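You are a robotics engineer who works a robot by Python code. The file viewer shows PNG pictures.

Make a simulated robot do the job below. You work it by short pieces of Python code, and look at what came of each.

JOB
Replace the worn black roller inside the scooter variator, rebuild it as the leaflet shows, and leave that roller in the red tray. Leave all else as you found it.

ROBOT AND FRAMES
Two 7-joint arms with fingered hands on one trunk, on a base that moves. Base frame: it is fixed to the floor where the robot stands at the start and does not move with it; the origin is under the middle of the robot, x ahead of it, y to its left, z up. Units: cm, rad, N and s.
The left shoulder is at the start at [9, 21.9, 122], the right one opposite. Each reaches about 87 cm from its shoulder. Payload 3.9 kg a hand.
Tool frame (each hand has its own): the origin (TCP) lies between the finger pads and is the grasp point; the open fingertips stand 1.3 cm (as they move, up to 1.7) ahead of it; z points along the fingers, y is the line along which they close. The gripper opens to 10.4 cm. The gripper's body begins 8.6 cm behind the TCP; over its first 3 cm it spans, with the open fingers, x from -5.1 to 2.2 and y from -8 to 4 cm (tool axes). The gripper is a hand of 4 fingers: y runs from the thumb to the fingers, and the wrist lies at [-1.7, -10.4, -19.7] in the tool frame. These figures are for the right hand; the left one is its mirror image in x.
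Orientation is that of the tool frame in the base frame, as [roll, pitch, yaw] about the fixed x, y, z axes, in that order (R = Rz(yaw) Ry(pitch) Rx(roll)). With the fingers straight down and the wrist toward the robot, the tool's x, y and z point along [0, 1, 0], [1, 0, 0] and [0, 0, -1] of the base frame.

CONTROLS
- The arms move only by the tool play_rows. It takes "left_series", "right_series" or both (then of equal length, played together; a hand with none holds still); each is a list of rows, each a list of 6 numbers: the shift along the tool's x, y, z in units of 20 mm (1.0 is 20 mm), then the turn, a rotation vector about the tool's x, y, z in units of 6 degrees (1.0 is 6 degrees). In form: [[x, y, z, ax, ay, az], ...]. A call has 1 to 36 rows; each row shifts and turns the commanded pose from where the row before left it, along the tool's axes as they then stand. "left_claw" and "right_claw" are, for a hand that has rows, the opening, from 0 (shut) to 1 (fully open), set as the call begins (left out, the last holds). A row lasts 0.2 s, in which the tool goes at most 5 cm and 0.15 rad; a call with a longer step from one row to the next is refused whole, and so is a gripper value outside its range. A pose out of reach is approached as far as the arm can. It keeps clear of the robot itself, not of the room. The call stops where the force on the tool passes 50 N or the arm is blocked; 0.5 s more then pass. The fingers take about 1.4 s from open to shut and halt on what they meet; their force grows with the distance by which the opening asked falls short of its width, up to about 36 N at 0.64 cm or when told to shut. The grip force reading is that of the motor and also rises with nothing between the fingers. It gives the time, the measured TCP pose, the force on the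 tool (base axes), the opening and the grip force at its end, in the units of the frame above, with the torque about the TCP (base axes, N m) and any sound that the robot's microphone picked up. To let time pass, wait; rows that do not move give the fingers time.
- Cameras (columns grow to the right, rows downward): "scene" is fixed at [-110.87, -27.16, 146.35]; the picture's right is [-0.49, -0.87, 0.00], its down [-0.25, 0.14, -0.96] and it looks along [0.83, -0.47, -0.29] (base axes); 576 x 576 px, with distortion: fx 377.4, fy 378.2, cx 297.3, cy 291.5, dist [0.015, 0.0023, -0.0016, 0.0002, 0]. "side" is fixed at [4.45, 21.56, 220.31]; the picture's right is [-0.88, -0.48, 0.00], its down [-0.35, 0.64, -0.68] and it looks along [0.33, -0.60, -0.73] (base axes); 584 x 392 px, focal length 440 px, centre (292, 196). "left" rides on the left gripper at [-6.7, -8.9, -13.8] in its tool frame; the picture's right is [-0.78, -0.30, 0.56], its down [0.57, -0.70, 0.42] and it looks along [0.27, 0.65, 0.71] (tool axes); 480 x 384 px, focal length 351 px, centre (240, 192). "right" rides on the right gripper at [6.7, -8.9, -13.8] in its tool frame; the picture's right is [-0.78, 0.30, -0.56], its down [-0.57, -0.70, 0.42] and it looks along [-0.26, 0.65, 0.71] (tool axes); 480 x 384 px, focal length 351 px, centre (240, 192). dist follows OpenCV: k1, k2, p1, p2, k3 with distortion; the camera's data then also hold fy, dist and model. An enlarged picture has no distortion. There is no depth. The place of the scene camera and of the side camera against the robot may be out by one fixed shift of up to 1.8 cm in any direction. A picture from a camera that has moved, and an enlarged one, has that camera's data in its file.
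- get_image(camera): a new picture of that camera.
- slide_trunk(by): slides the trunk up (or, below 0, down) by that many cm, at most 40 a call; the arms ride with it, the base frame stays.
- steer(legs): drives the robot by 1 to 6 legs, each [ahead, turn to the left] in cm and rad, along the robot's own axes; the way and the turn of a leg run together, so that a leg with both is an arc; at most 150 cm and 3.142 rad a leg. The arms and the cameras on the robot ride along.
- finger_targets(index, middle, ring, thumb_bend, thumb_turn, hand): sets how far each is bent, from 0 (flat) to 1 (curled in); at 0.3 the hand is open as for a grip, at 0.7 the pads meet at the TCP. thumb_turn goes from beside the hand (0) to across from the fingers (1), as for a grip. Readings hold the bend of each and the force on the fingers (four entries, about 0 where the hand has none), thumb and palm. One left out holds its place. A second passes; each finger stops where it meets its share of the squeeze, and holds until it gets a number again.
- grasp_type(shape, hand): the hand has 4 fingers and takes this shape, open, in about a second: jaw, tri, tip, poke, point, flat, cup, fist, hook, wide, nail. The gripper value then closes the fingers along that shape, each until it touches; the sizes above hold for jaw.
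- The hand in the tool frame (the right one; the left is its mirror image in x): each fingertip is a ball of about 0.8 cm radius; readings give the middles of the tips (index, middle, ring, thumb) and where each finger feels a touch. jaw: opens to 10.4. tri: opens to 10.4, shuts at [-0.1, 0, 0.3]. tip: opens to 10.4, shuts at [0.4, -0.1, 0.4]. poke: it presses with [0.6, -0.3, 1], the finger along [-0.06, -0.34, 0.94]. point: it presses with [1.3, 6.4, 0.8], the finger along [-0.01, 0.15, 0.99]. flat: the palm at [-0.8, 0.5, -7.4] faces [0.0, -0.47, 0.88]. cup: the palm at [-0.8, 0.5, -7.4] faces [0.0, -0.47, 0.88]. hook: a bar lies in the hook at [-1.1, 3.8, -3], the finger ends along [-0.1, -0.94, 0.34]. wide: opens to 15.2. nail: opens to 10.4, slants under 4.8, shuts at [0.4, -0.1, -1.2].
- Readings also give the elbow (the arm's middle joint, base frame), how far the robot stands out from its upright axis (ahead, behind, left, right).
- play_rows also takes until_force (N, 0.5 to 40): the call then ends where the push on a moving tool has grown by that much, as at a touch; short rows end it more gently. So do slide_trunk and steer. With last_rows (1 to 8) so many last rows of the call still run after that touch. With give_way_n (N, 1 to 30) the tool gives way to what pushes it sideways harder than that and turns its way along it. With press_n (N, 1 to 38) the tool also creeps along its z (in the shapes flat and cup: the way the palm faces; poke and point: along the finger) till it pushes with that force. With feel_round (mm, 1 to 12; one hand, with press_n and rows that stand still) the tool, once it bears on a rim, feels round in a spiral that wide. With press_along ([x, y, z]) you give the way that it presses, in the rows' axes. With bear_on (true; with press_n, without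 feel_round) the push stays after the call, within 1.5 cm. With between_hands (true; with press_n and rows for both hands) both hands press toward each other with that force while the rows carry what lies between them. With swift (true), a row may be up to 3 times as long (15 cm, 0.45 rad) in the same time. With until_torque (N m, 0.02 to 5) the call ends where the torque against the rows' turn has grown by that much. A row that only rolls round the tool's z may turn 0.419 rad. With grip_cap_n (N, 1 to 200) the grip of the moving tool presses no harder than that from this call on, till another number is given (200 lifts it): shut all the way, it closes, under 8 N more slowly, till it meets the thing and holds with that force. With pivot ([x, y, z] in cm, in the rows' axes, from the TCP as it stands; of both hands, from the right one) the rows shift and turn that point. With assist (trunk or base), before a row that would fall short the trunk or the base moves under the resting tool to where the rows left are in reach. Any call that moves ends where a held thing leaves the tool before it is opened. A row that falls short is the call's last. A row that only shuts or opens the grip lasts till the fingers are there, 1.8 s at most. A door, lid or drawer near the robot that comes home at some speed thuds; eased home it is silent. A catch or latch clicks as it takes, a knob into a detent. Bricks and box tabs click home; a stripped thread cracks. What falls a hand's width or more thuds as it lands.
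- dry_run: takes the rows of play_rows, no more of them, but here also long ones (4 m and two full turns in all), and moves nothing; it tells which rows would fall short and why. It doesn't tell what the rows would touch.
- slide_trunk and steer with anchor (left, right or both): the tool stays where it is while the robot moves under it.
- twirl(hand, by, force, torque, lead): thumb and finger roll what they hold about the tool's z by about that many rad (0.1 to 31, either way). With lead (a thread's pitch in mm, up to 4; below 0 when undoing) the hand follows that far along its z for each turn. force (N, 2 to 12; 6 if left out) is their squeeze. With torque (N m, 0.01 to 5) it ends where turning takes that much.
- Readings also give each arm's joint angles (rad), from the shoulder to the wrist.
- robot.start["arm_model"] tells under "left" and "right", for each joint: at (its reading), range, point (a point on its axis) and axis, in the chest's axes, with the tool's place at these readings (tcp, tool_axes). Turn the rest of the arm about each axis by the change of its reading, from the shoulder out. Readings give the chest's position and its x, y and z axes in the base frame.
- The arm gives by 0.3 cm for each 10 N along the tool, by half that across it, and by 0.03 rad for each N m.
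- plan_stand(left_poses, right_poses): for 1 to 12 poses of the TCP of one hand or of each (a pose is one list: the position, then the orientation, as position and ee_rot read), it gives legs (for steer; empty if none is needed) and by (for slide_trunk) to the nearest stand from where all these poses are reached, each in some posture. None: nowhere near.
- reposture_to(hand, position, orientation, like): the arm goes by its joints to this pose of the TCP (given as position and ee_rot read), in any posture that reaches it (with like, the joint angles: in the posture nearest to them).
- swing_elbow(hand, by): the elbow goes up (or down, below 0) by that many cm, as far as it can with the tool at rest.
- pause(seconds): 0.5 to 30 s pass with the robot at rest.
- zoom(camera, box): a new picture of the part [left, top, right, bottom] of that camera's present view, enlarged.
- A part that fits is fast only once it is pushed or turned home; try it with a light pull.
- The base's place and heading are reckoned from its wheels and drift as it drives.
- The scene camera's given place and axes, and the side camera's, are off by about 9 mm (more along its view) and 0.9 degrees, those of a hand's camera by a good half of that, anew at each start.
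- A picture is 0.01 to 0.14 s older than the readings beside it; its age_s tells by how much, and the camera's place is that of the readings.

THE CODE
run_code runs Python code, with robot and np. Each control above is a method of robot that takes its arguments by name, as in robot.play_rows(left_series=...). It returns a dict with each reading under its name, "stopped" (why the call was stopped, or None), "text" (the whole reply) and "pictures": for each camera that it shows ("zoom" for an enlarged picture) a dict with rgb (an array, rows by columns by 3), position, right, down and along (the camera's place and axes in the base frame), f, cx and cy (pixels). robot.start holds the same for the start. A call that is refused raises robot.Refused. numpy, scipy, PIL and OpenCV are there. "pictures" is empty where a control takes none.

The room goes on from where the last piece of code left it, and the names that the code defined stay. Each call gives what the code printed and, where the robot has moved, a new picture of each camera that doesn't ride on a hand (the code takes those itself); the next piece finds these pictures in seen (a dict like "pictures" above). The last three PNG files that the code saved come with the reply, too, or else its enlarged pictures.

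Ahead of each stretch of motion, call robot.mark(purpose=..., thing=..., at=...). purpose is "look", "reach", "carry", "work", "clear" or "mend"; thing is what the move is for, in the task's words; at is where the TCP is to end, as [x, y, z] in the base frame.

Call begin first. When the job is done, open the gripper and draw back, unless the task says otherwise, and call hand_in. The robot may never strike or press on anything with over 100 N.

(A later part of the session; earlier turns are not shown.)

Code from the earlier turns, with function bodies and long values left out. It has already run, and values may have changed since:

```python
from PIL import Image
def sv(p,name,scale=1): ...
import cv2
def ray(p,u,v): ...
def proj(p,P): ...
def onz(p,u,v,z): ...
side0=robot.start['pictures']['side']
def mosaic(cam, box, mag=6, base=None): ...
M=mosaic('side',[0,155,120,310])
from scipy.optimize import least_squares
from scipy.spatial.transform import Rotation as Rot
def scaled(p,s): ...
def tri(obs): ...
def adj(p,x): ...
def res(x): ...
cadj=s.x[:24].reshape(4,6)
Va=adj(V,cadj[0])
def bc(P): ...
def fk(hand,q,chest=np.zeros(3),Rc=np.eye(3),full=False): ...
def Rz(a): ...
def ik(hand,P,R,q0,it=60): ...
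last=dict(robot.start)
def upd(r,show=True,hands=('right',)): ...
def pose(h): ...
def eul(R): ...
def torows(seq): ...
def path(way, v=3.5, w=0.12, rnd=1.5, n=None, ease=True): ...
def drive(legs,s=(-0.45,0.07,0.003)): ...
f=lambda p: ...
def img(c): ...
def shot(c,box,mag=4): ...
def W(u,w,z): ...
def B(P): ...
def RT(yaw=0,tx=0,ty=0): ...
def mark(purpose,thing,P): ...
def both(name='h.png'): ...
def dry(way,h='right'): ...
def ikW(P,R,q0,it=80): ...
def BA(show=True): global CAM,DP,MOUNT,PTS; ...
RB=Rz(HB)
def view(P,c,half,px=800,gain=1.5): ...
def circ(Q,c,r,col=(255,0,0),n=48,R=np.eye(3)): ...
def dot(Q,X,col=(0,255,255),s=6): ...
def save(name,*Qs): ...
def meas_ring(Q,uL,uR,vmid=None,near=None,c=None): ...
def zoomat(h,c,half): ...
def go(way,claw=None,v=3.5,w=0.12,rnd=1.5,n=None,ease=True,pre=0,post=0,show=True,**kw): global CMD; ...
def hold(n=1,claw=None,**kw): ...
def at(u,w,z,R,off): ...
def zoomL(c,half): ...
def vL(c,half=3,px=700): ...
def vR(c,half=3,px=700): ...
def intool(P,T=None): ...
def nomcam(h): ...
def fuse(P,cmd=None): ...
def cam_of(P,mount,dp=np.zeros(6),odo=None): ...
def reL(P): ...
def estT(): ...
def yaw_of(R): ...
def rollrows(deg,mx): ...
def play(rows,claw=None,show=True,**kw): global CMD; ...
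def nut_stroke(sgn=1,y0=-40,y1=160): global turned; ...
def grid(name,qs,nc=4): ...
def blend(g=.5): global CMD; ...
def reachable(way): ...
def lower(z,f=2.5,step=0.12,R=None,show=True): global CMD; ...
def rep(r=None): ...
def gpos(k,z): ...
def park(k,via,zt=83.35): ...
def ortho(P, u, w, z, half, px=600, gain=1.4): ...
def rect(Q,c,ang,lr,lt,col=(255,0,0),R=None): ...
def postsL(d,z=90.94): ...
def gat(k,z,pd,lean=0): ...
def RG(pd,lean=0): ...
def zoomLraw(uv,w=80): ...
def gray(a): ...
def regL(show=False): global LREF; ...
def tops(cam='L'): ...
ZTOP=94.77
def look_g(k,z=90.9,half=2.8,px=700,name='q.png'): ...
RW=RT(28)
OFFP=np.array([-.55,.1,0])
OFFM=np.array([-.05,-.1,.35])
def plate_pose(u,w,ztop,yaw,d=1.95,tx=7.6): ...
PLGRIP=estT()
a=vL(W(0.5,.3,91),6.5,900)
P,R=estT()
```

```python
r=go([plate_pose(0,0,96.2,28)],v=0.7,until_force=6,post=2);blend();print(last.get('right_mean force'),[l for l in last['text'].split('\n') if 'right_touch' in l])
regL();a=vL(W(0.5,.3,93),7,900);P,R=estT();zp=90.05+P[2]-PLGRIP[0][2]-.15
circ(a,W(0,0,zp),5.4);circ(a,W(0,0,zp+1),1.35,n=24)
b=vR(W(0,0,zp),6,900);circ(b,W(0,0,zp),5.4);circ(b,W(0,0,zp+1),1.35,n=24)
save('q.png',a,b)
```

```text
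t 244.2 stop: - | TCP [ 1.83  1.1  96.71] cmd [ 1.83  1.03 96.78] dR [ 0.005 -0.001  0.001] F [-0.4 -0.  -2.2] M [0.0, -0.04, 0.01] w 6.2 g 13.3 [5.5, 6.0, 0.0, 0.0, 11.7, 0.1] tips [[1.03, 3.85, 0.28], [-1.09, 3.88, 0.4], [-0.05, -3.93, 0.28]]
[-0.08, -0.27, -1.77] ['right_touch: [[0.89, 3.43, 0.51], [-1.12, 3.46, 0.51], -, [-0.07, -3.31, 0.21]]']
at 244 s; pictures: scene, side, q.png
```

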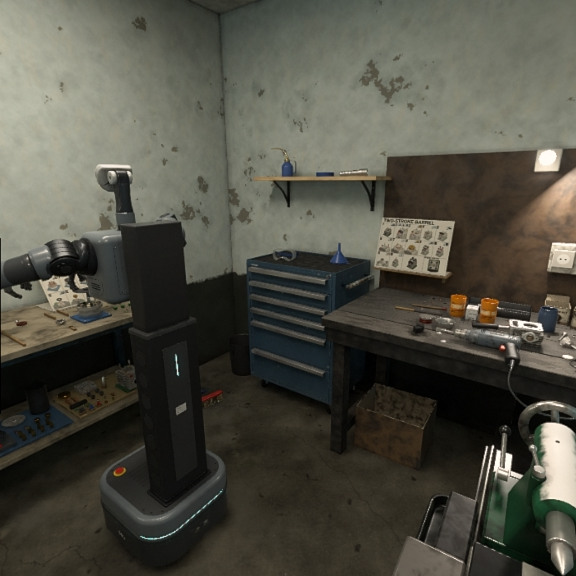

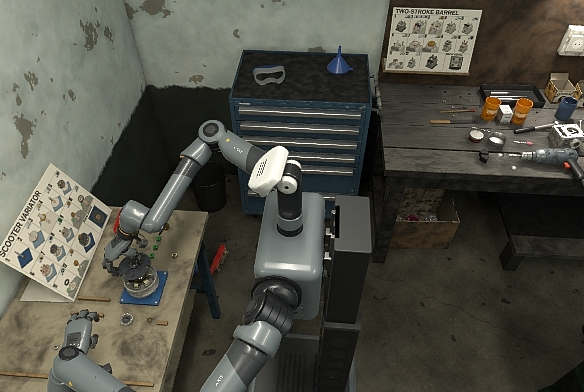

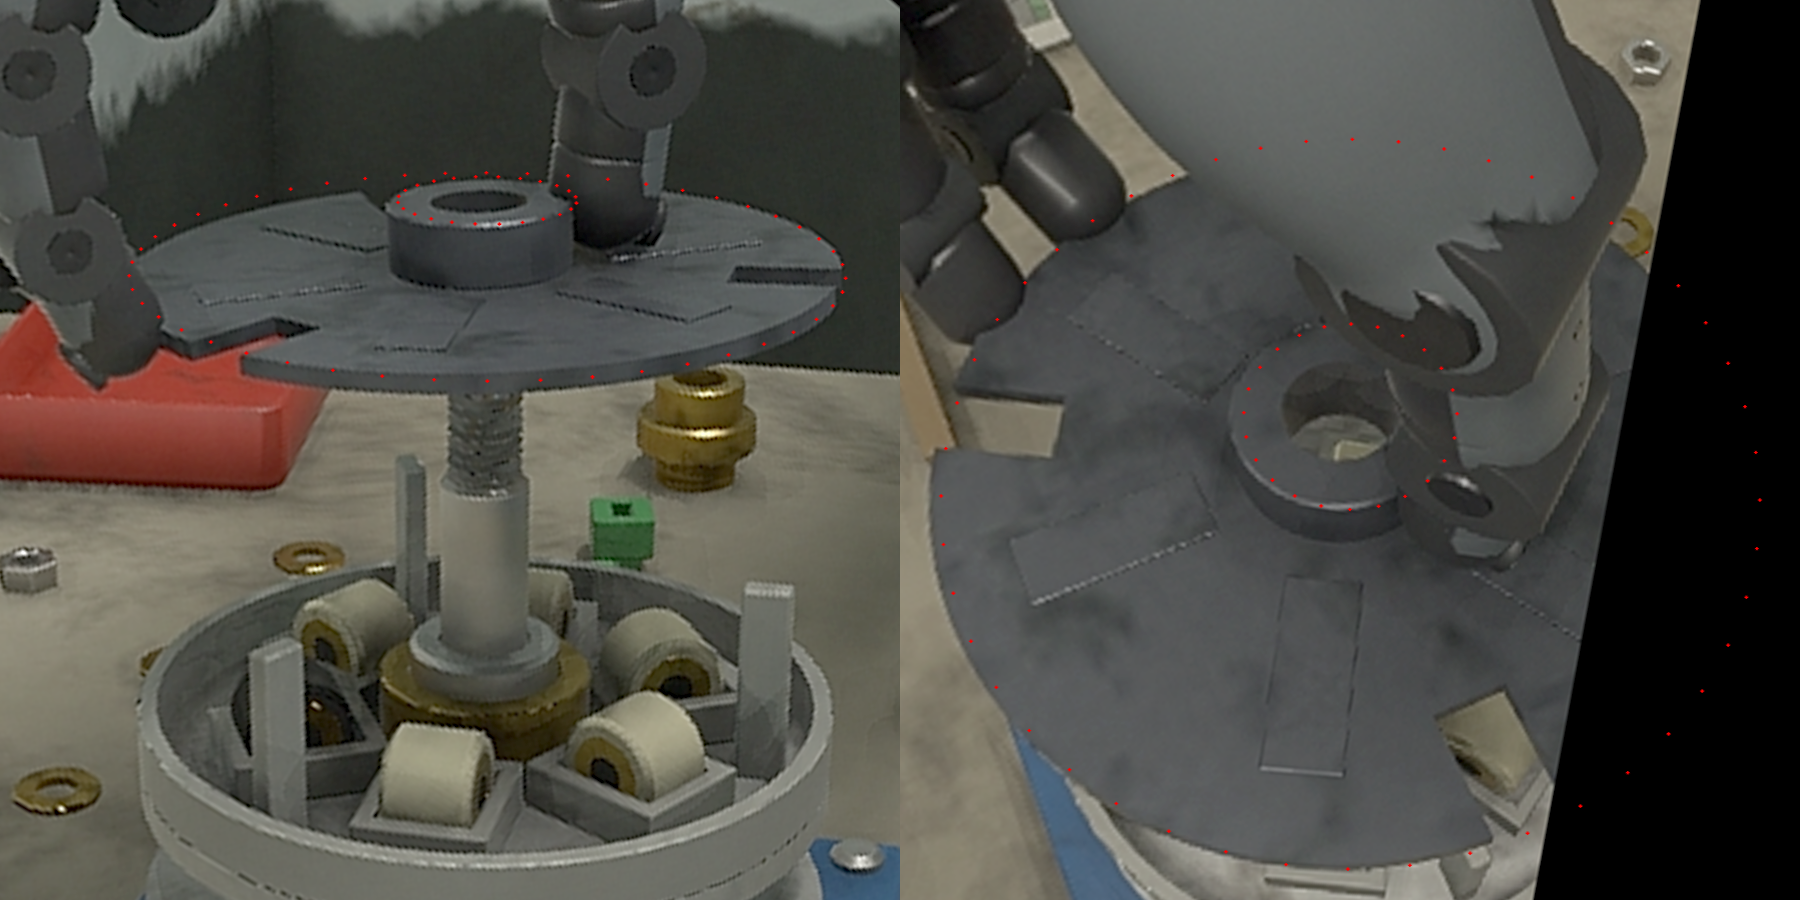

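```python
PLR=(14.3,8.9);PY=3
way=[plate_pose(3,2,96.5,24),plate_pose(12.5,7.8,94.5,8),plate_pose(*PLR,89,PY),plate_pose(*PLR,84.6,PY)]
if reachable(way):
    go(way,v=2.2,rnd=2.5);blend(.7)
    regL();a=vL(W(*PLR,84),7,800);b=vR(W(PLR[0]+2,PLR[1],84),6,800);P,R=estT()
    for q in(a,b):
        circ(q,W(*PLR,84.45),5.4)
        for w_ in(5.7,6.45,11.55,12.3):
            for u_ in np.arange(10.4,21.7,1.4):dot(q,W(u_,w_,83.3),s=2)
    for i in (0,1,3):print(np.round(B(P+R@last['right_fingertips'][i]),2))
    save('q.png',a,b)
```

```text
t 245.4 stop: stopped in row 4 (right hand): the held thing left the tool; the commanded  | TCP [ 4.21  2.3  97.13] cmd [ 4.24  2.26 97.12] dR [ 0.001 -0.001  0.001] F [-0.3 -0.5 -0.3] M [0.0, -0.04, 0.0] w 2.84 g 12.7 [0.0, 0.0, 0.1, 0.0, 0.0, 0.0] tips [[0.88, 1.91, 0.33], [-1.09, 1.82, 0.14], [0.15, -1.0, -0.18]]
[ 5.56  3.85 96.48]
[ 6.33  2.04 96.69]
[ 3.31  2.01 97.38]
at 246 s; pictures: scene, side, q.png
```

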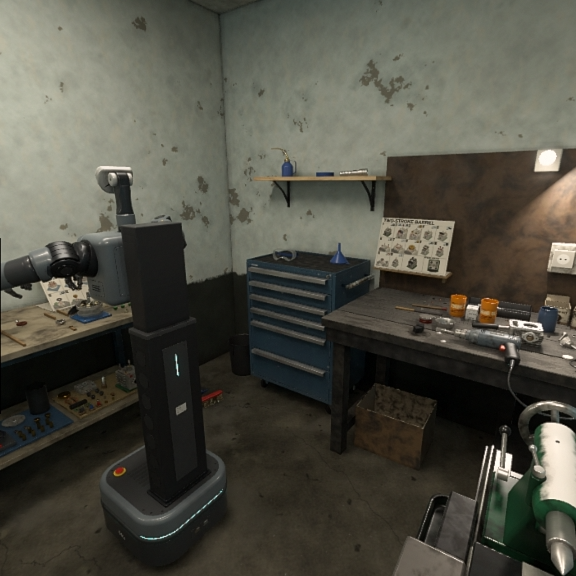

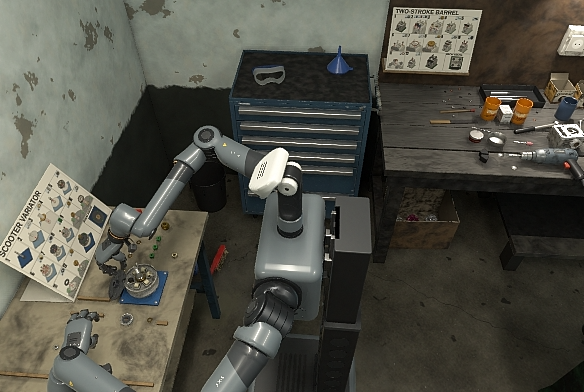

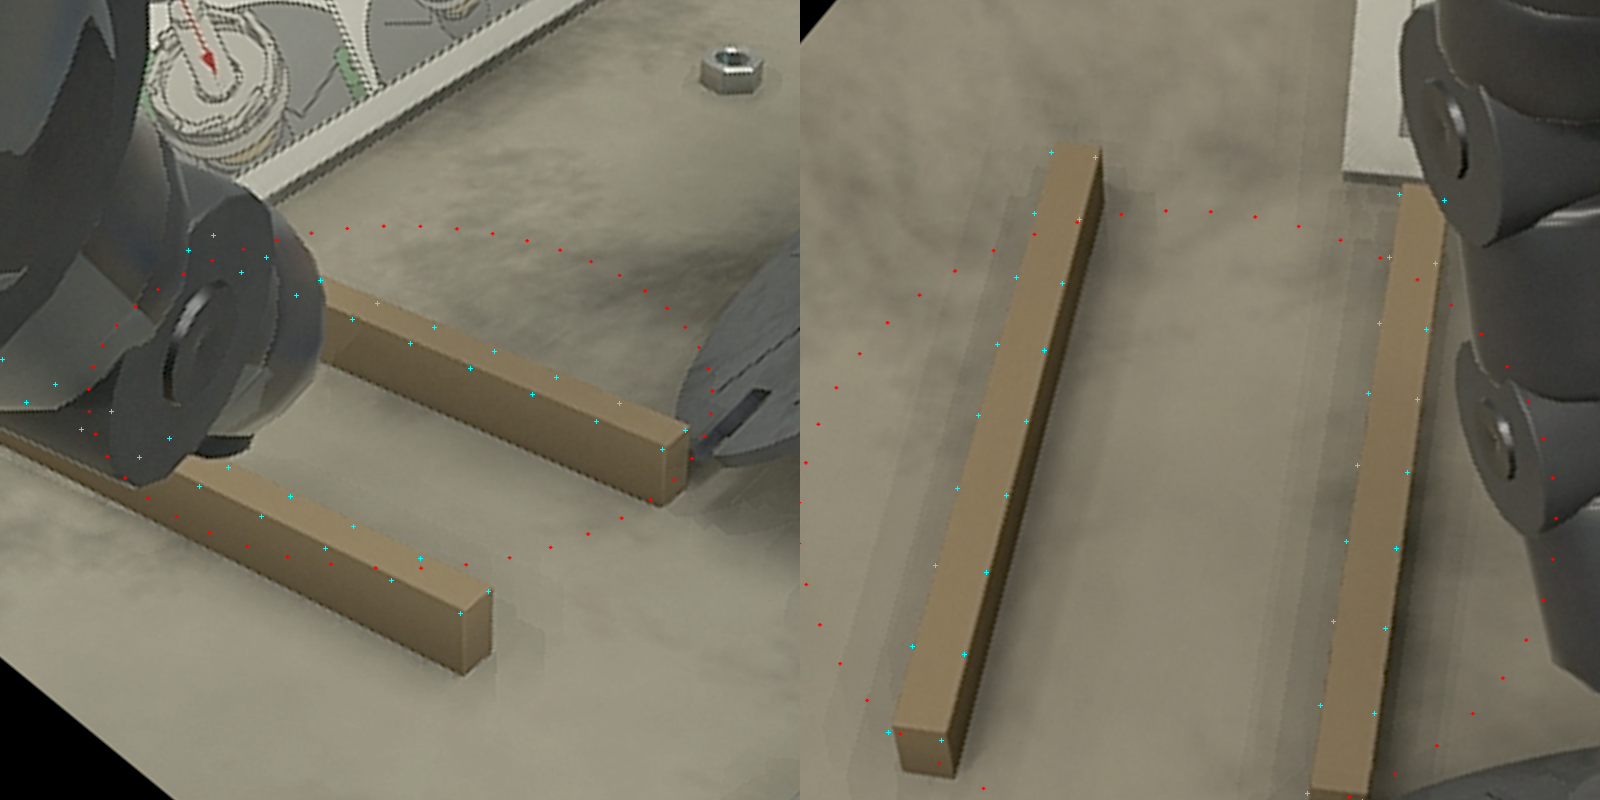

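```python
print(last['text'])
regL(True)
a=vL(W(4,2,87),9,1000);save('q.png',a)
z=robot.zoom(camera='side',box=[85,240,185,335])['pictures']['zoom'];sv(z,'s.png',1.5)
both()
```

```text
time: 245.4
left_position: [81.95, -2.18, 100.36]
left_ee_rot: [2.575, -0.003, 0.738]
left_contact_force: [0.7, 0.6, -0.2]
left_moment: [0.03, 0.0, 0.02]
left_grip_width: 3.14
left_grasp_force: 0.1
left_shape: jaw
left_bend: [0.58, 0.58, 0.58, 0.58, 1.0]
left_finger forces: [0.1, 0.0, 0.0, 0.0, 0.0, 0.0]
left_fingertips: [[-0.93, 2.27, 0.41], [1.07, 2.37, 0.41], [3.22, 2.37, 0.01], [-0.02, -2.49, 0.4]]
left_joint angles: [0.66, 1.203, -0.576, 1.621, 2.388, -0.929, -1.178]
left_elbow: [35.59, 7.31, 114.34]
right_position: [93.05, -21.53, 97.12]
right_ee_rot: [-3.007, 0.004, 2.453]
right_contact_force: [0.0, -0.6, -0.3]
right_moment: [0.0, -0.04, 0.0]
right_grip_width: 2.84
right_grasp_force: 12.7
right_shape: tri
right_bend: [0.63, 0.64, 1.0, 0.63, 1.0]
right_finger forces: [0.0, 0.0, 0.1, 0.0, 0.0, 0.0]
right_fingertips: [[0.88, 1.91, 0.33], [-1.09, 1.82, 0.14], [-3.01, -0.4, -6.35], [0.15, -1.0, -0.18]]
right_joint angles: [1.518, 0.906, -1.574, 1.794, 1.213, -0.922, 0.925]
right_elbow: [82.22, -61.97, 125.54]
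right joints allow a turn about the tool's z of: [2.269, -1.745]
trunk travel left (down, up): [-66.0, 28.0]
robot x, y, heading: [36.11, -44.47, 0.443]
stands out: [68.2, 24.0, 54.1, 42.9]
chest position: [35.59, -44.68, 120.71]
chest axes: [[0.9051, 0.4252, 0.0009], [-0.4252, 0.9051, 0.0011], [-0.0003, -0.0014, 1.0]]
stopped in row 4 (right hand): the held thing left the tool; the commanded pose is now the measured one
regL [-0.004  0.107 -0.002 -0.002 -0.    -0.001] [('B', 0.98), ('C', 0.8), ('N1', 0.97), ('N2', 0.94), ('l2', 0.95)] [ 0.1 -0.1 -1.2  0.3  0.   0.1  0.1 -0.4  0.5  0. ]
at 246 s; pictures: q.png, s.png, h.png
```

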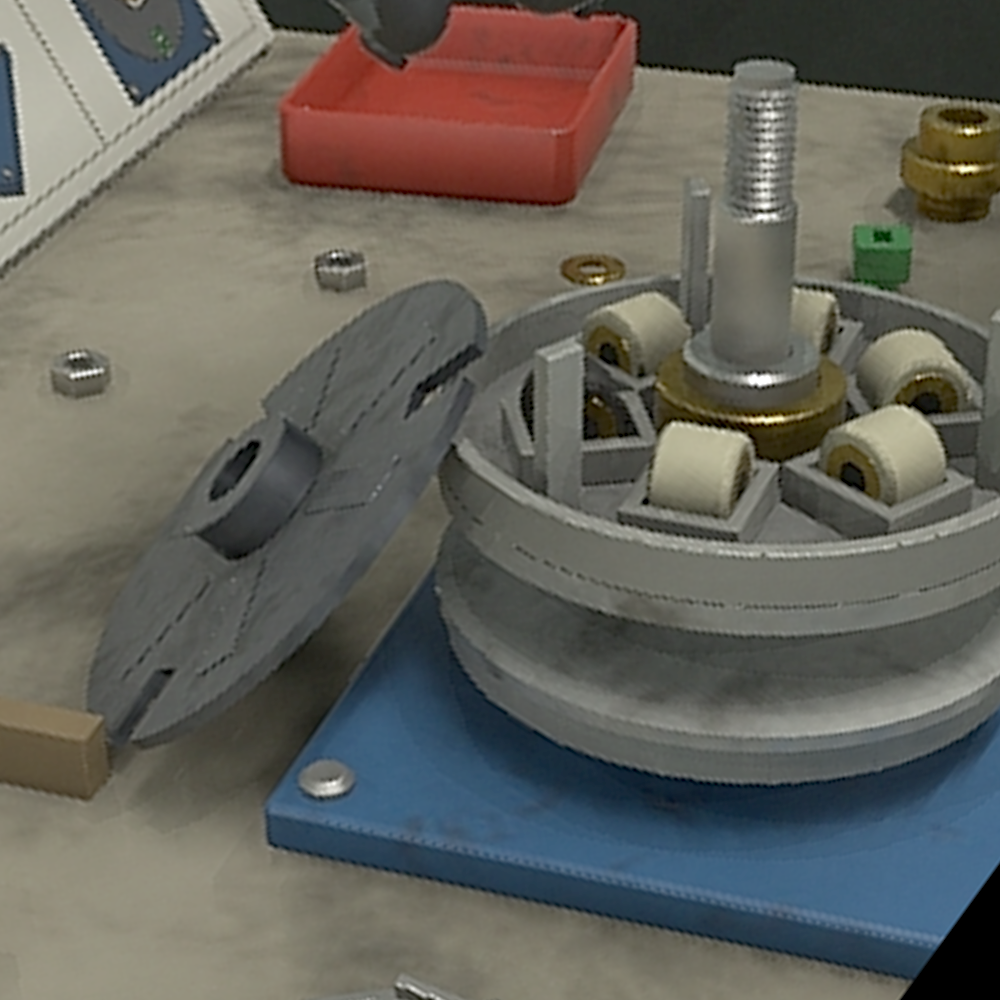

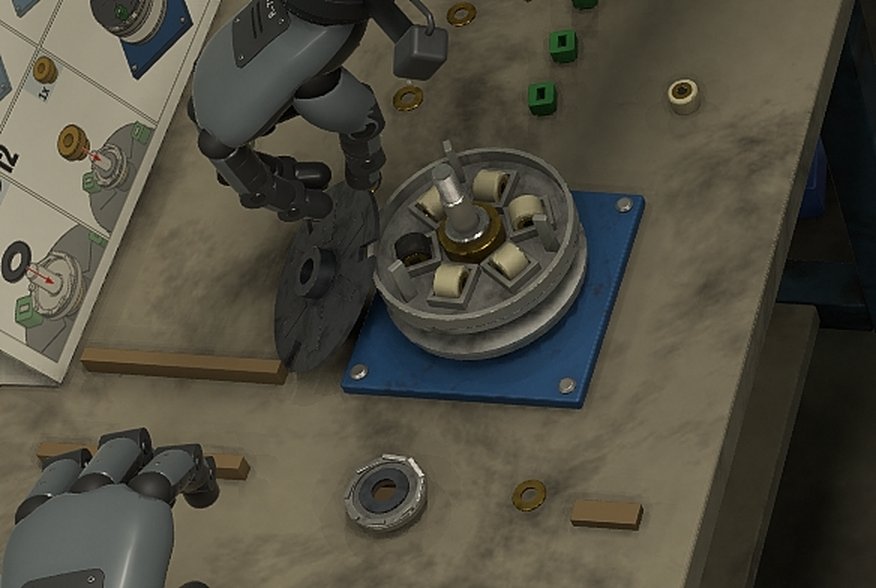

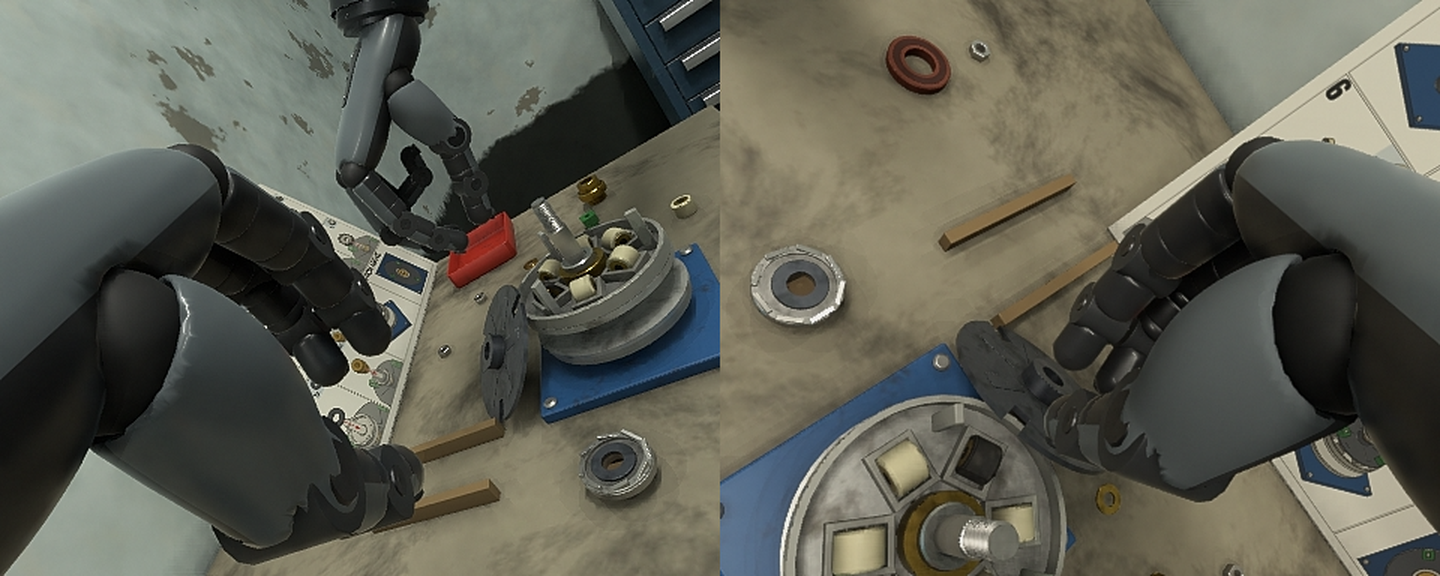

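```python
c=W(8.3,0.5,86)
PA=vL(c,6.5,900);PB=vR(c,6.5,900)
sideB=adj(side0,np.zeros(6))
zs=robot.zoom(camera='side',box=[108,262,108+584/6*0.6,262+392/6*0.6])['pictures']['zoom'];print(zs['f'])
save('q.png',PA,PB);ZS=robot.zoom(camera='side',box=[92,252,92+584/6,252+392/6])['pictures']['zoom'];sv(ZS,'s.png',2)
```

```text
4394.8
at 246 s; pictures: q.png, s.png
```

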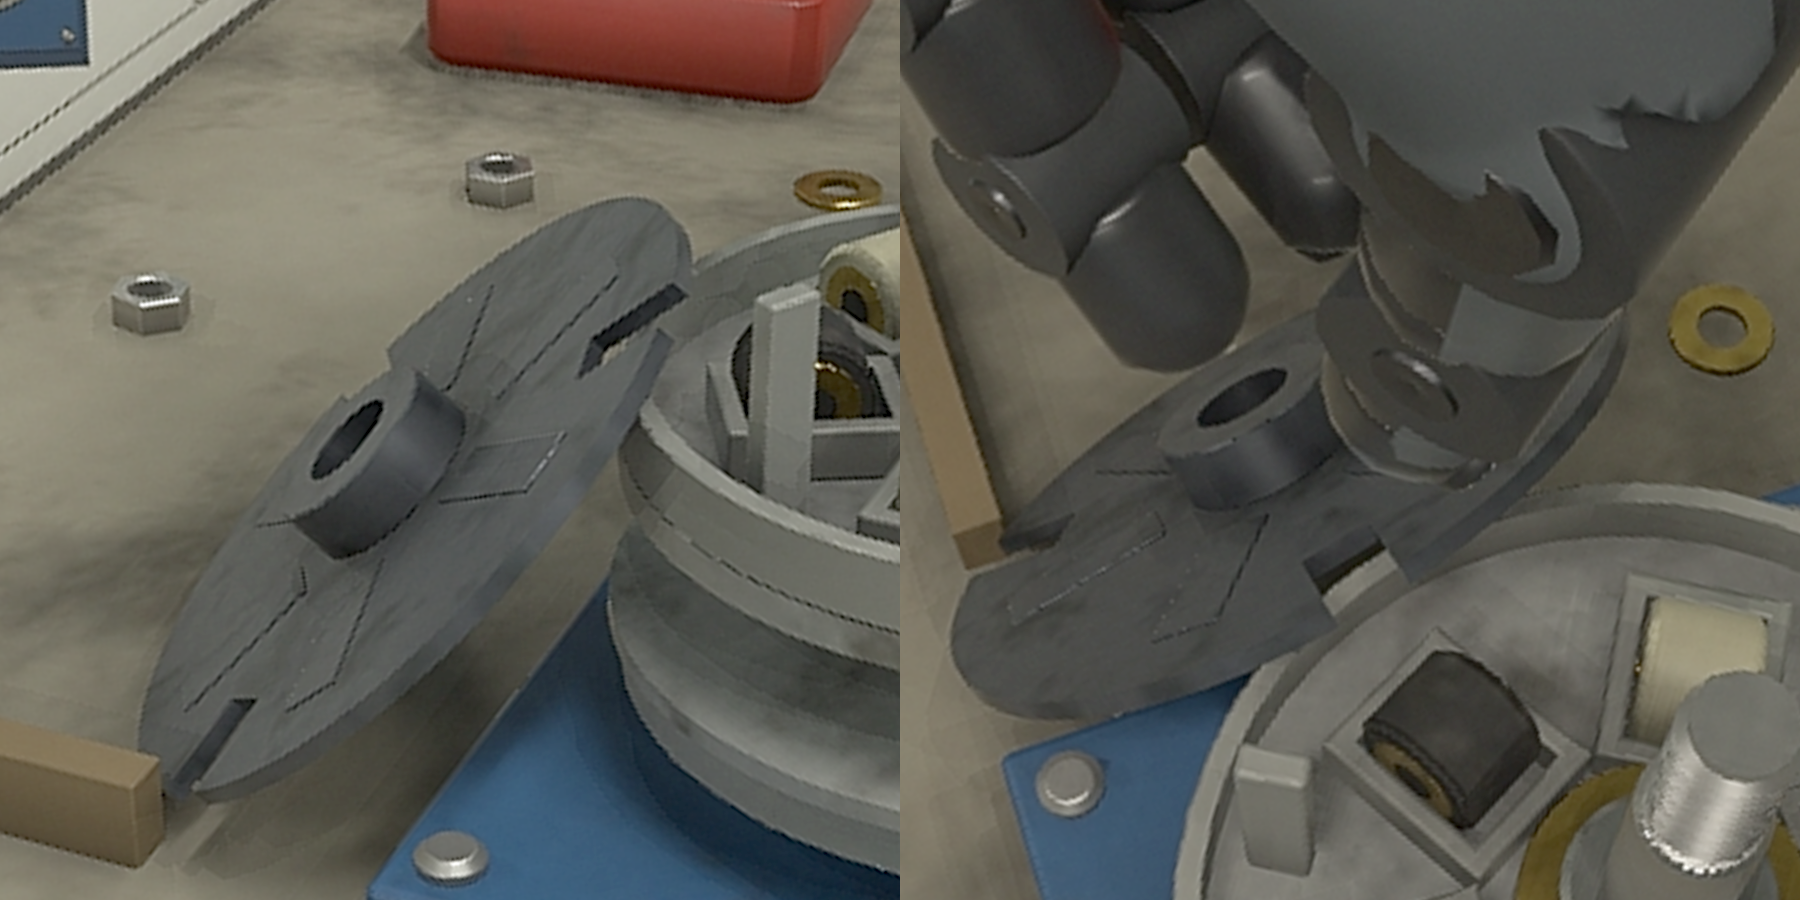

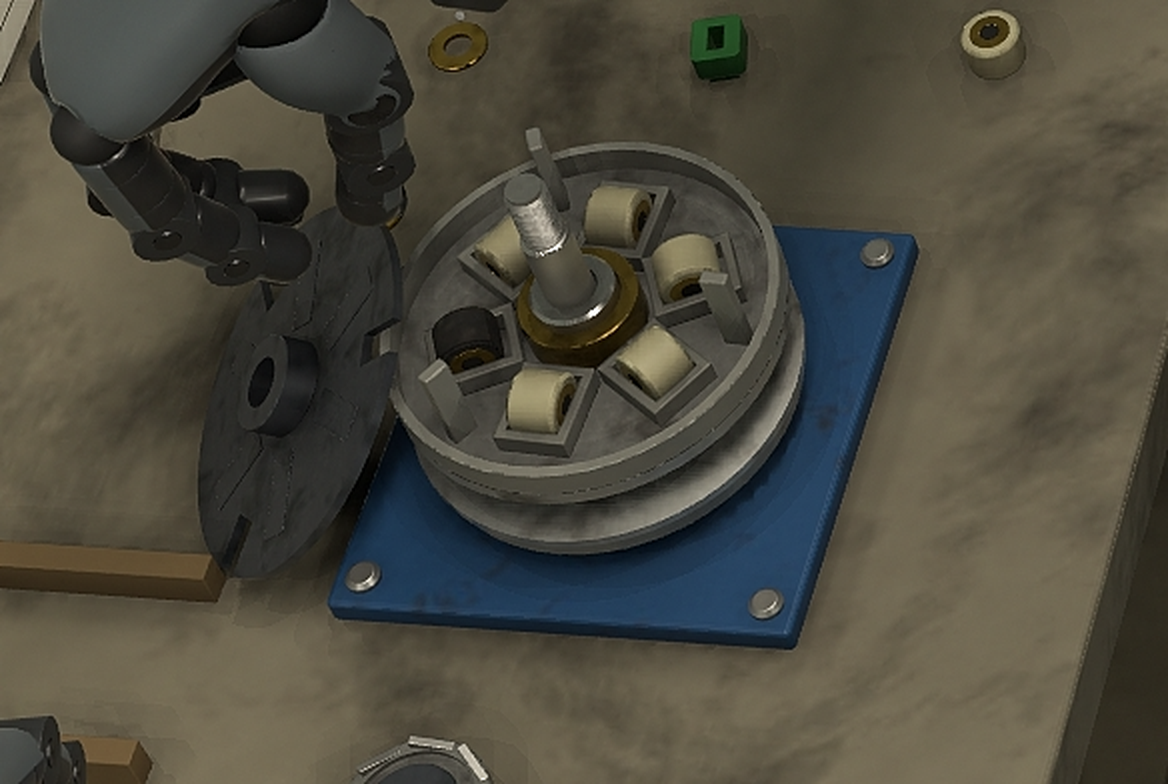

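```python
def notch(a):
    R=Rz(a);return [R@np.array(p) for p in([3.82,.52,0],[3.82,-.52,0],[5.37,.52,0],[5.37,-.52,0])]
def draw_plate(q,c,R,col=(255,0,0)):
    circ(q,c,5.4,col,R=R,n=72);circ(q,c+R[:,2],1.37,col,R=R,n=24);circ(q,c+R[:,2],.75,col,R=R,n=16)
    for a in(0,120,240):
        p=notch(a);ps=proj(q,c+np.array([p[2],p[0],p[1],p[3]])@R.T);cv2.polylines(q['rgb'],[np.round(ps*16).astype(np.int32)],False,col,1,cv2.LINE_AA,4)
def cp(q): return q|dict(rgb=q['rgb'].copy())
nT=notch(0)
ob=[(PA,[0,0,1],(348,440)),(PB,[0,0,1],(342,396)),(PA,nT[0],(591,338)),(PA,nT[2],(674,284)),(PA,nT[1],(578,377)),(PA,nT[3],(660,328)),
    (PB,nT[1],(403,563)),(PB,nT[0],(472,526)),(PB,nT[3],(423,600)),(PB,nT[2],(493,561))]
edge=[(PA,(140,730)),(PA,(180,602)),(PA,(262,462)),(PA,(450,293)),(PA,(620,198)),(PA,(450,601)),(PA,(300,742)),(PB,(52,630)),(PB,(200,700)),(PB,(250,405))]
aa=np.linspace(0,2*np.pi,1500);ring=np.c_[np.cos(aa),np.sin(aa),0*aa]*5.4
R0p=RB@np.array([[-.64,0,.77],[0,-1,0],[.77,0,.64]]).T
def resp(x):
    R=Rot.from_rotvec(x[3:]).as_matrix()@R0p
    r=[proj(q,x[:3]+R@np.array(X,float))-uv for q,X,uv in ob]
    r+=[[np.linalg.norm(proj(q,x[:3]+ring@R.T)-uv,axis=1).min()*.7] for q,uv in edge]
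    return np.concatenate(r)
s=least_squares(resp,np.r_[W(8,0.5,86),0,0,0],loss='soft_l1',f_scale=3,diff_step=None,x_scale=[1,1,1,.1,.1,.1])
PLc=s.x[:3];PLR_=Rot.from_rotvec(s.x[3:]).as_matrix()@R0p
print(np.round(s.fun,1));print(B(PLc),RB.T@PLR_,np.degrees(np.arccos(PLR_[2,2])))
a=cp(PA);b=cp(PB)
for q in(a,b):draw_plate(q,PLc,PLR_)
Image.fromarray(np.hstack([a['rgb'],b['rgb']])).resize((1400,700),Image.LANCZOS).save('q.png')
pts_=B(PLc+(ring@PLR_.T)-0.3*PLR_[:,2]);print(pts_[pts_[:,2].argmin()],pts_[pts_[:,2].argmax()],pts_[pts_[:,1].argmax()])
# leaflet plane
LP=[tri([(CAM['R3'],(739,440)),(CAM['R2'],(468,155))])[0]]
for o in([(CAM['R3'],(946,243)),(CAM['R2'],(693,-1))],):pass
print(B(onz(Va,312,93,82.2)))
```

```text
[-0.1 -3.   0.2  1.5  1.2 -2.6 -1.  -2.7 -2.5  5.2 -2.6  0.1 -3.4  0.7 -2.5 -4.7  3.4  8.3  7.4  2.4  1.5  2.4  9.7  1.4  0.1  7.7  0.8  1.   3.1  2.4]
[ 8.66468101  1.51356856 85.90227364] [[-0.73889348  0.15028088  0.65870754]
 [ 0.0275559  -0.96737505  0.25216394]
 [ 0.67511266  0.20396366  0.71064599]] 44.71250084649612
[12.05590425  2.79573329 81.88073538] [ 4.88227198  0.0695321  89.49743257] [ 7.5430013   6.66386344 84.69124902]
[ 23.65915371 -35.05070964  82.2       ]
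at 246 s; pictures: q.png
```

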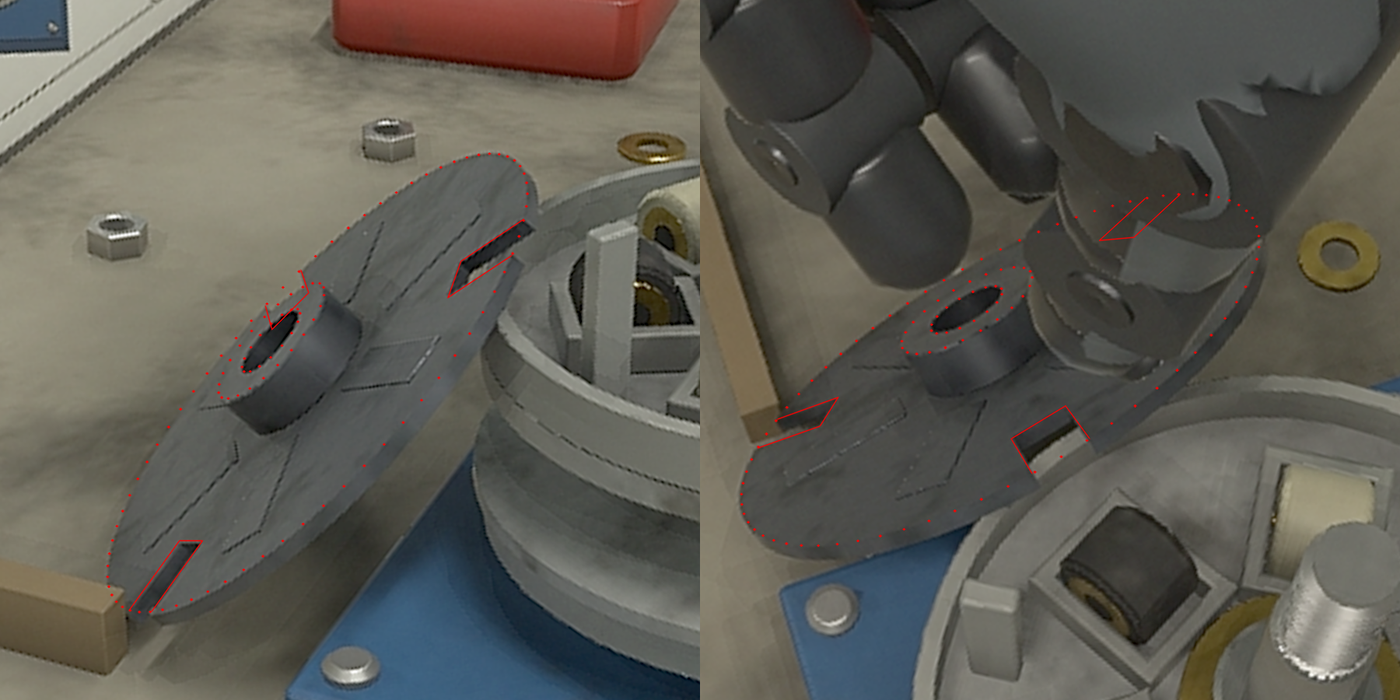

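```python
def plate_grip(c,Rp,ang,dn=0.,d=2.08,tx=-13,h=0.03):
    e=Rp@[np.cos(np.radians(ang)),np.sin(np.radians(ang)),0];n_=Rp[:,2]
    y=-e;z=-n_;R=np.c_[np.cross(y,z),y,z]@Rot.from_euler('x',tx,degrees=True).as_matrix()
    return (c+d*e+(h+dn)*n_-R@np.array([-.05,0,.33]),R)
chest=np.array(last['chest position']);Rc=np.array(last['chest axes']).T
for ang in(55,65):
    gp=plate_grip(PLc,PLR_,ang);pre=plate_grip(PLc,PLR_,ang,2.5)
    print(ang,'TCP',np.round(B(gp[0]),1),'wrist',np.round(B(gp[0]+gp[1]@[-1.7,-10.4,-19.7]),1),'thumb',np.round(B(gp[0]+gp[1]@[0,-3.9,.28]),1),np.round(B(gp[0]+gp[1]@[0,-4.9,.28]),1))
    for adv,dz in((0,0),(0,-12),(8,0),(10,0),(10,-8),(12,0)):
        o=[]
        for T in(pre,gp):
            ch=chest+Rc@[adv,0,dz];q,e,mg,el=ik('right',Rc.T@(T[0]-ch),Rc.T@T[1],last['right_joint angles'],80);o.append((round(e,1),round(mg,2),np.round(q[[3,5]],2).tolist()))
        print('  ',adv,dz,o)
# leaflet top corner
from scipy.optimize import brentq
bl=W(22.76,7.52,82.25);br=onz(Va,312,93,82.2)
Ma=adj(M,cadj[0]);d=ray(Ma,305,47)
f=lambda t:(Ma['position']+t*d-br)@(br-bl)
t=brentq(f,50,300);print(B(Ma['position']+t*d),B(br))
```

```text
55 TCP [ 8.2 -0.  87.4] wrist [ 16.1  -8.1 106.7] thumb [ 6.3 -3.2 88.6] [ 5.9 -4.  89. ]
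   0 0 [(np.float64(5.2), np.float64(0.5), [0.54, -1.51]), (np.float64(3.8), np.float64(0.52), [0.58, -1.48])]
   0 -12 [(np.float64(3.6), np.float64(0.33), [0.58, -1.67]), (np.float64(1.8), np.float64(0.35), [0.64, -1.65])]
   8 0 [(np.float64(0.0), np.float64(0.65), [1.04, -1.36]), (np.float64(0.0), np.float64(0.7), [1.15, -1.31])]
   10 0 [(np.float64(0.0), np.float64(0.69), [1.2, -1.32]), (np.float64(0.0), np.float64(0.73), [1.29, -1.27])]
   10 -8 [(np.float64(0.0), np.float64(0.62), [1.29, -1.39]), (np.float64(0.0), np.float64(0.66), [1.39, -1.34])]
   12 0 [(np.float64(0.0), np.float64(0.73), [1.34, -1.28]), (np.float64(0.0), np.float64(0.77), [1.41, -1.24])]
65 TCP [ 8.5 -0.2 87.2] wrist [ 18.3  -9.3 105.1] thumb [ 7.1 -3.8 88.1] [ 6.7 -4.7 88.4]
   0 0 [(np.float64(8.2), np.float64(0.41), [0.66, -1.59]), (np.float64(6.8), np.float64(0.44), [0.7, -1.57])]
   0 -12 [(np.float64(6.4), np.float64(0.25), [0.65, -1.75]), (np.float64(4.7), np.float64(0.27), [0.7, -1.73])]
   8 0 [(np.float64(0.0), np.float64(0.52), [0.77, -1.49]), (np.float64(0.0), np.float64(0.57), [0.92, -1.43])]
   10 0 [(np.float64(0.0), np.float64(0.58), [1.0, -1.43]), (np.float64(0.0), np.float64(0.62), [1.1, -1.39])]
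   10 -8 [(np.float64(0.0), np.float64(0.52), [1.13, -1.49]), (np.float64(0.0), np.float64(0.56), [1.24, -1.44])]
   12 0 [(np.float64(0.0), np.float64(0.62), [1.16, -1.39]), (np.float64(0.0), np.float64(0.66), [1.25, -1.34])]
[ 38.64878337 -34.76459551 108.15799371] [ 23.65915371 -35.05070964  82.2       ]
at 246 s; pictures: none, as the robot has not moved
```

```python
gp=plate_grip(PLc,PLR_,58)
mark('mend','ramp plate',gp[0])
T_before=estT()
r=upd(robot.steer(legs=[[8,0]],anchor='left'),hands=('left','right'));print(r['robot x, y, heading'],r['chest position'])
CMD=estT();print(B(T_before[0]),B(CMD[0]))
regL(True)
MK=dict(C=(PTS['C']+[0,0,.07],.36),top=(W(0,0,ZTOP),.5),W3=(PTS['W3']+[0,0,.07],.45),N1=(PTS['N1']+[0,0,.05],.4),W2=(PTS['W2']+[0,0,.07],.45),A=(PTS['A']+[0,0,.07],.36),B=(PTS['B']+[0,0,.07],.36))
b=img('right');b['hand']='right';b['tool']=pose('right');bc_=cam_of(b,MOUNT)
print({k:np.round(proj(bc_,X[0])) for k,X in MK.items()})
both()
```

```text
t 248.6 stopped None
  left [81.94, -1.99, 100.36] [2.571, -0.003, 0.74] F [-0.2, -0.3, 1.0] M [-0.01, 0.0, -0.01] w 3.14 g 0.0 ff [0.0, 0.1, 0.1, 0.1, 0.1, 0.1]
  right [100.24, -17.94, 97.02] [-3.006, 0.005, 2.454] F [-0.2, 0.4, -0.8] M [0.02, -0.01, 0.04] w 0.01 g 13.1 ff [0.0, 0.1, 0.0, 0.1, 0.0, 0.1]
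[43.45, -41.1, 0.442] [43.01, -41.08, 120.68]
[ 4.25443202  2.28528034 97.06615973] [12.23495077  2.31662576 97.03647512]
regL [-0.035  0.049  0.057 -0.001 -0.001 -0.001] [('B', 0.98), ('C', 0.85), ('N1', 0.93), ('N2', 0.93), ('l2', 0.95)] [-0.1  0.1  0.3 -1.1  0.3 -0.5 -0.1  0.1 -0.3  1.4]
{'C': array([ 52., 301.]), 'top': array([  5., 538.]), 'W3': array([195., 401.]), 'N1': array([275., 348.]), 'W2': array([233., 472.]), 'A': array([-187.,  456.]), 'B': array([-49., 654.])}
at 249 s; pictures: scene, side, h.png
```

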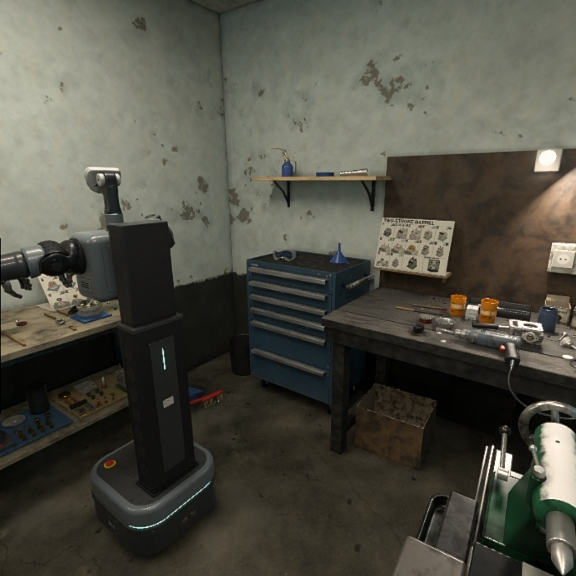

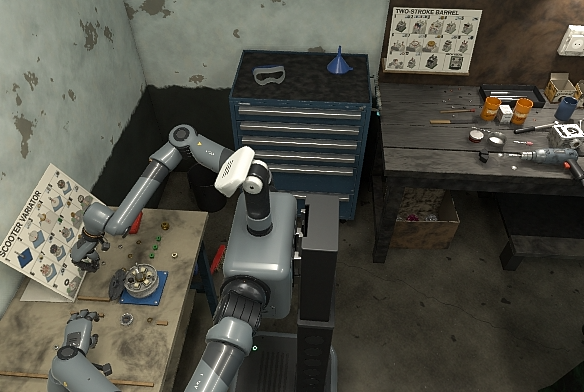

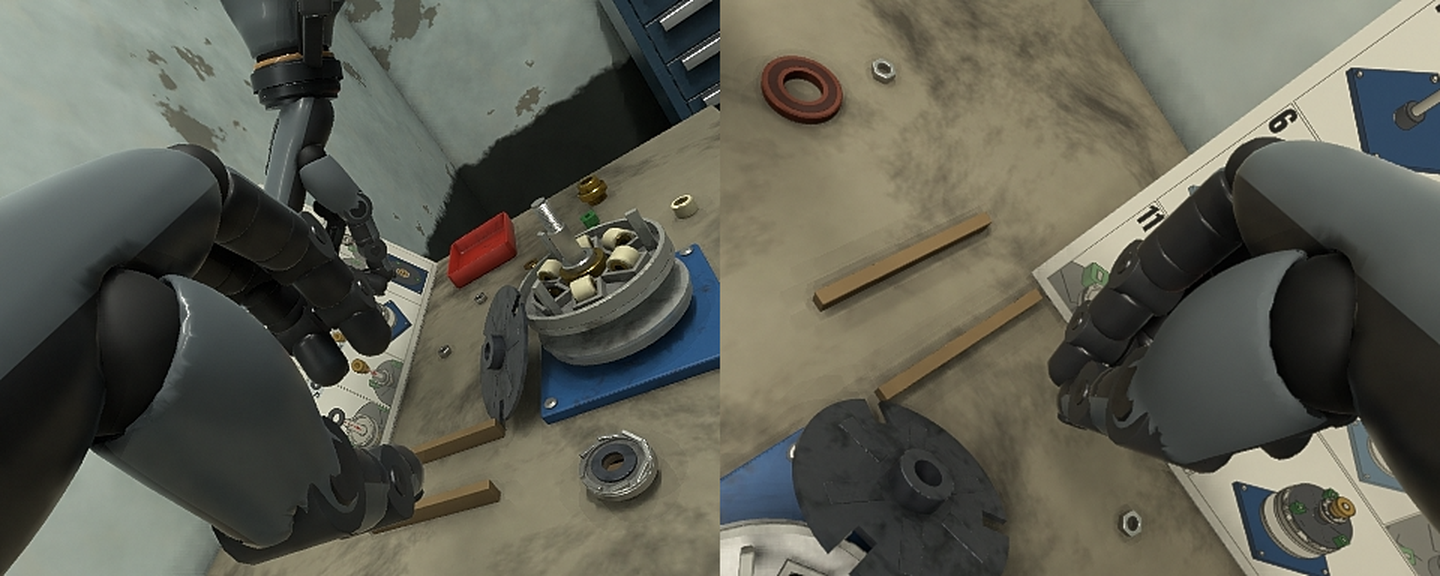

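```python
b0=vR(PLc,6.5,700);draw_plate(b0,PLc,PLR_)
pre=plate_grip(PLc,PLR_,58,2.6);pre2=plate_grip(PLc,PLR_,58,5)
mid=(pre2[0]+[0,0,3],Rot.from_matrix([CMD[1],pre[1],pre[1],pre[1]]).mean().as_matrix())
way=[mid,pre2,pre]
if reachable(way):
    go(way,v=2.5,w=.12,claw=0.8,rnd=1.5);blend(.7)
    regL();a=vL(PLc+[0,0,1],7,700);b=vR(PLc,6.5,700);P,R=estT()
    for q in(a,b):
        draw_plate(q,PLc,PLR_)
        for i in (0,1,3):dot(q,P+R@last['right_fingertips'][i])
    for i in (0,1,3):print(np.round(PLR_.T@(P+R@last['right_fingertips'][i]-PLc)@Rz(58),2))
    save('q.png',a,b);save('p.png',b0)
```

```text
t 253.7 stop: - | TCP [ 9.93  0.68 89.14] cmd [10.    0.55 89.17] dR [0.    0.001 0.001] F [-0.1 -0.2  0. ] M [-0.01, -0.02, -0.01] w 8.34 g 0.0 [0.1, 0.0, 0.0, 0.1, 0.0, 0.0] tips [[1.1, 4.89, 0.36], [-1.04, 4.91, 0.38], [0.05, -4.96, 0.33]]
[-2.79 -1.27  3.68]
[-2.82  0.88  3.66]
[ 6.82 -0.22  1.5 ]
at 254 s; pictures: scene, side, q.png, p.png
```

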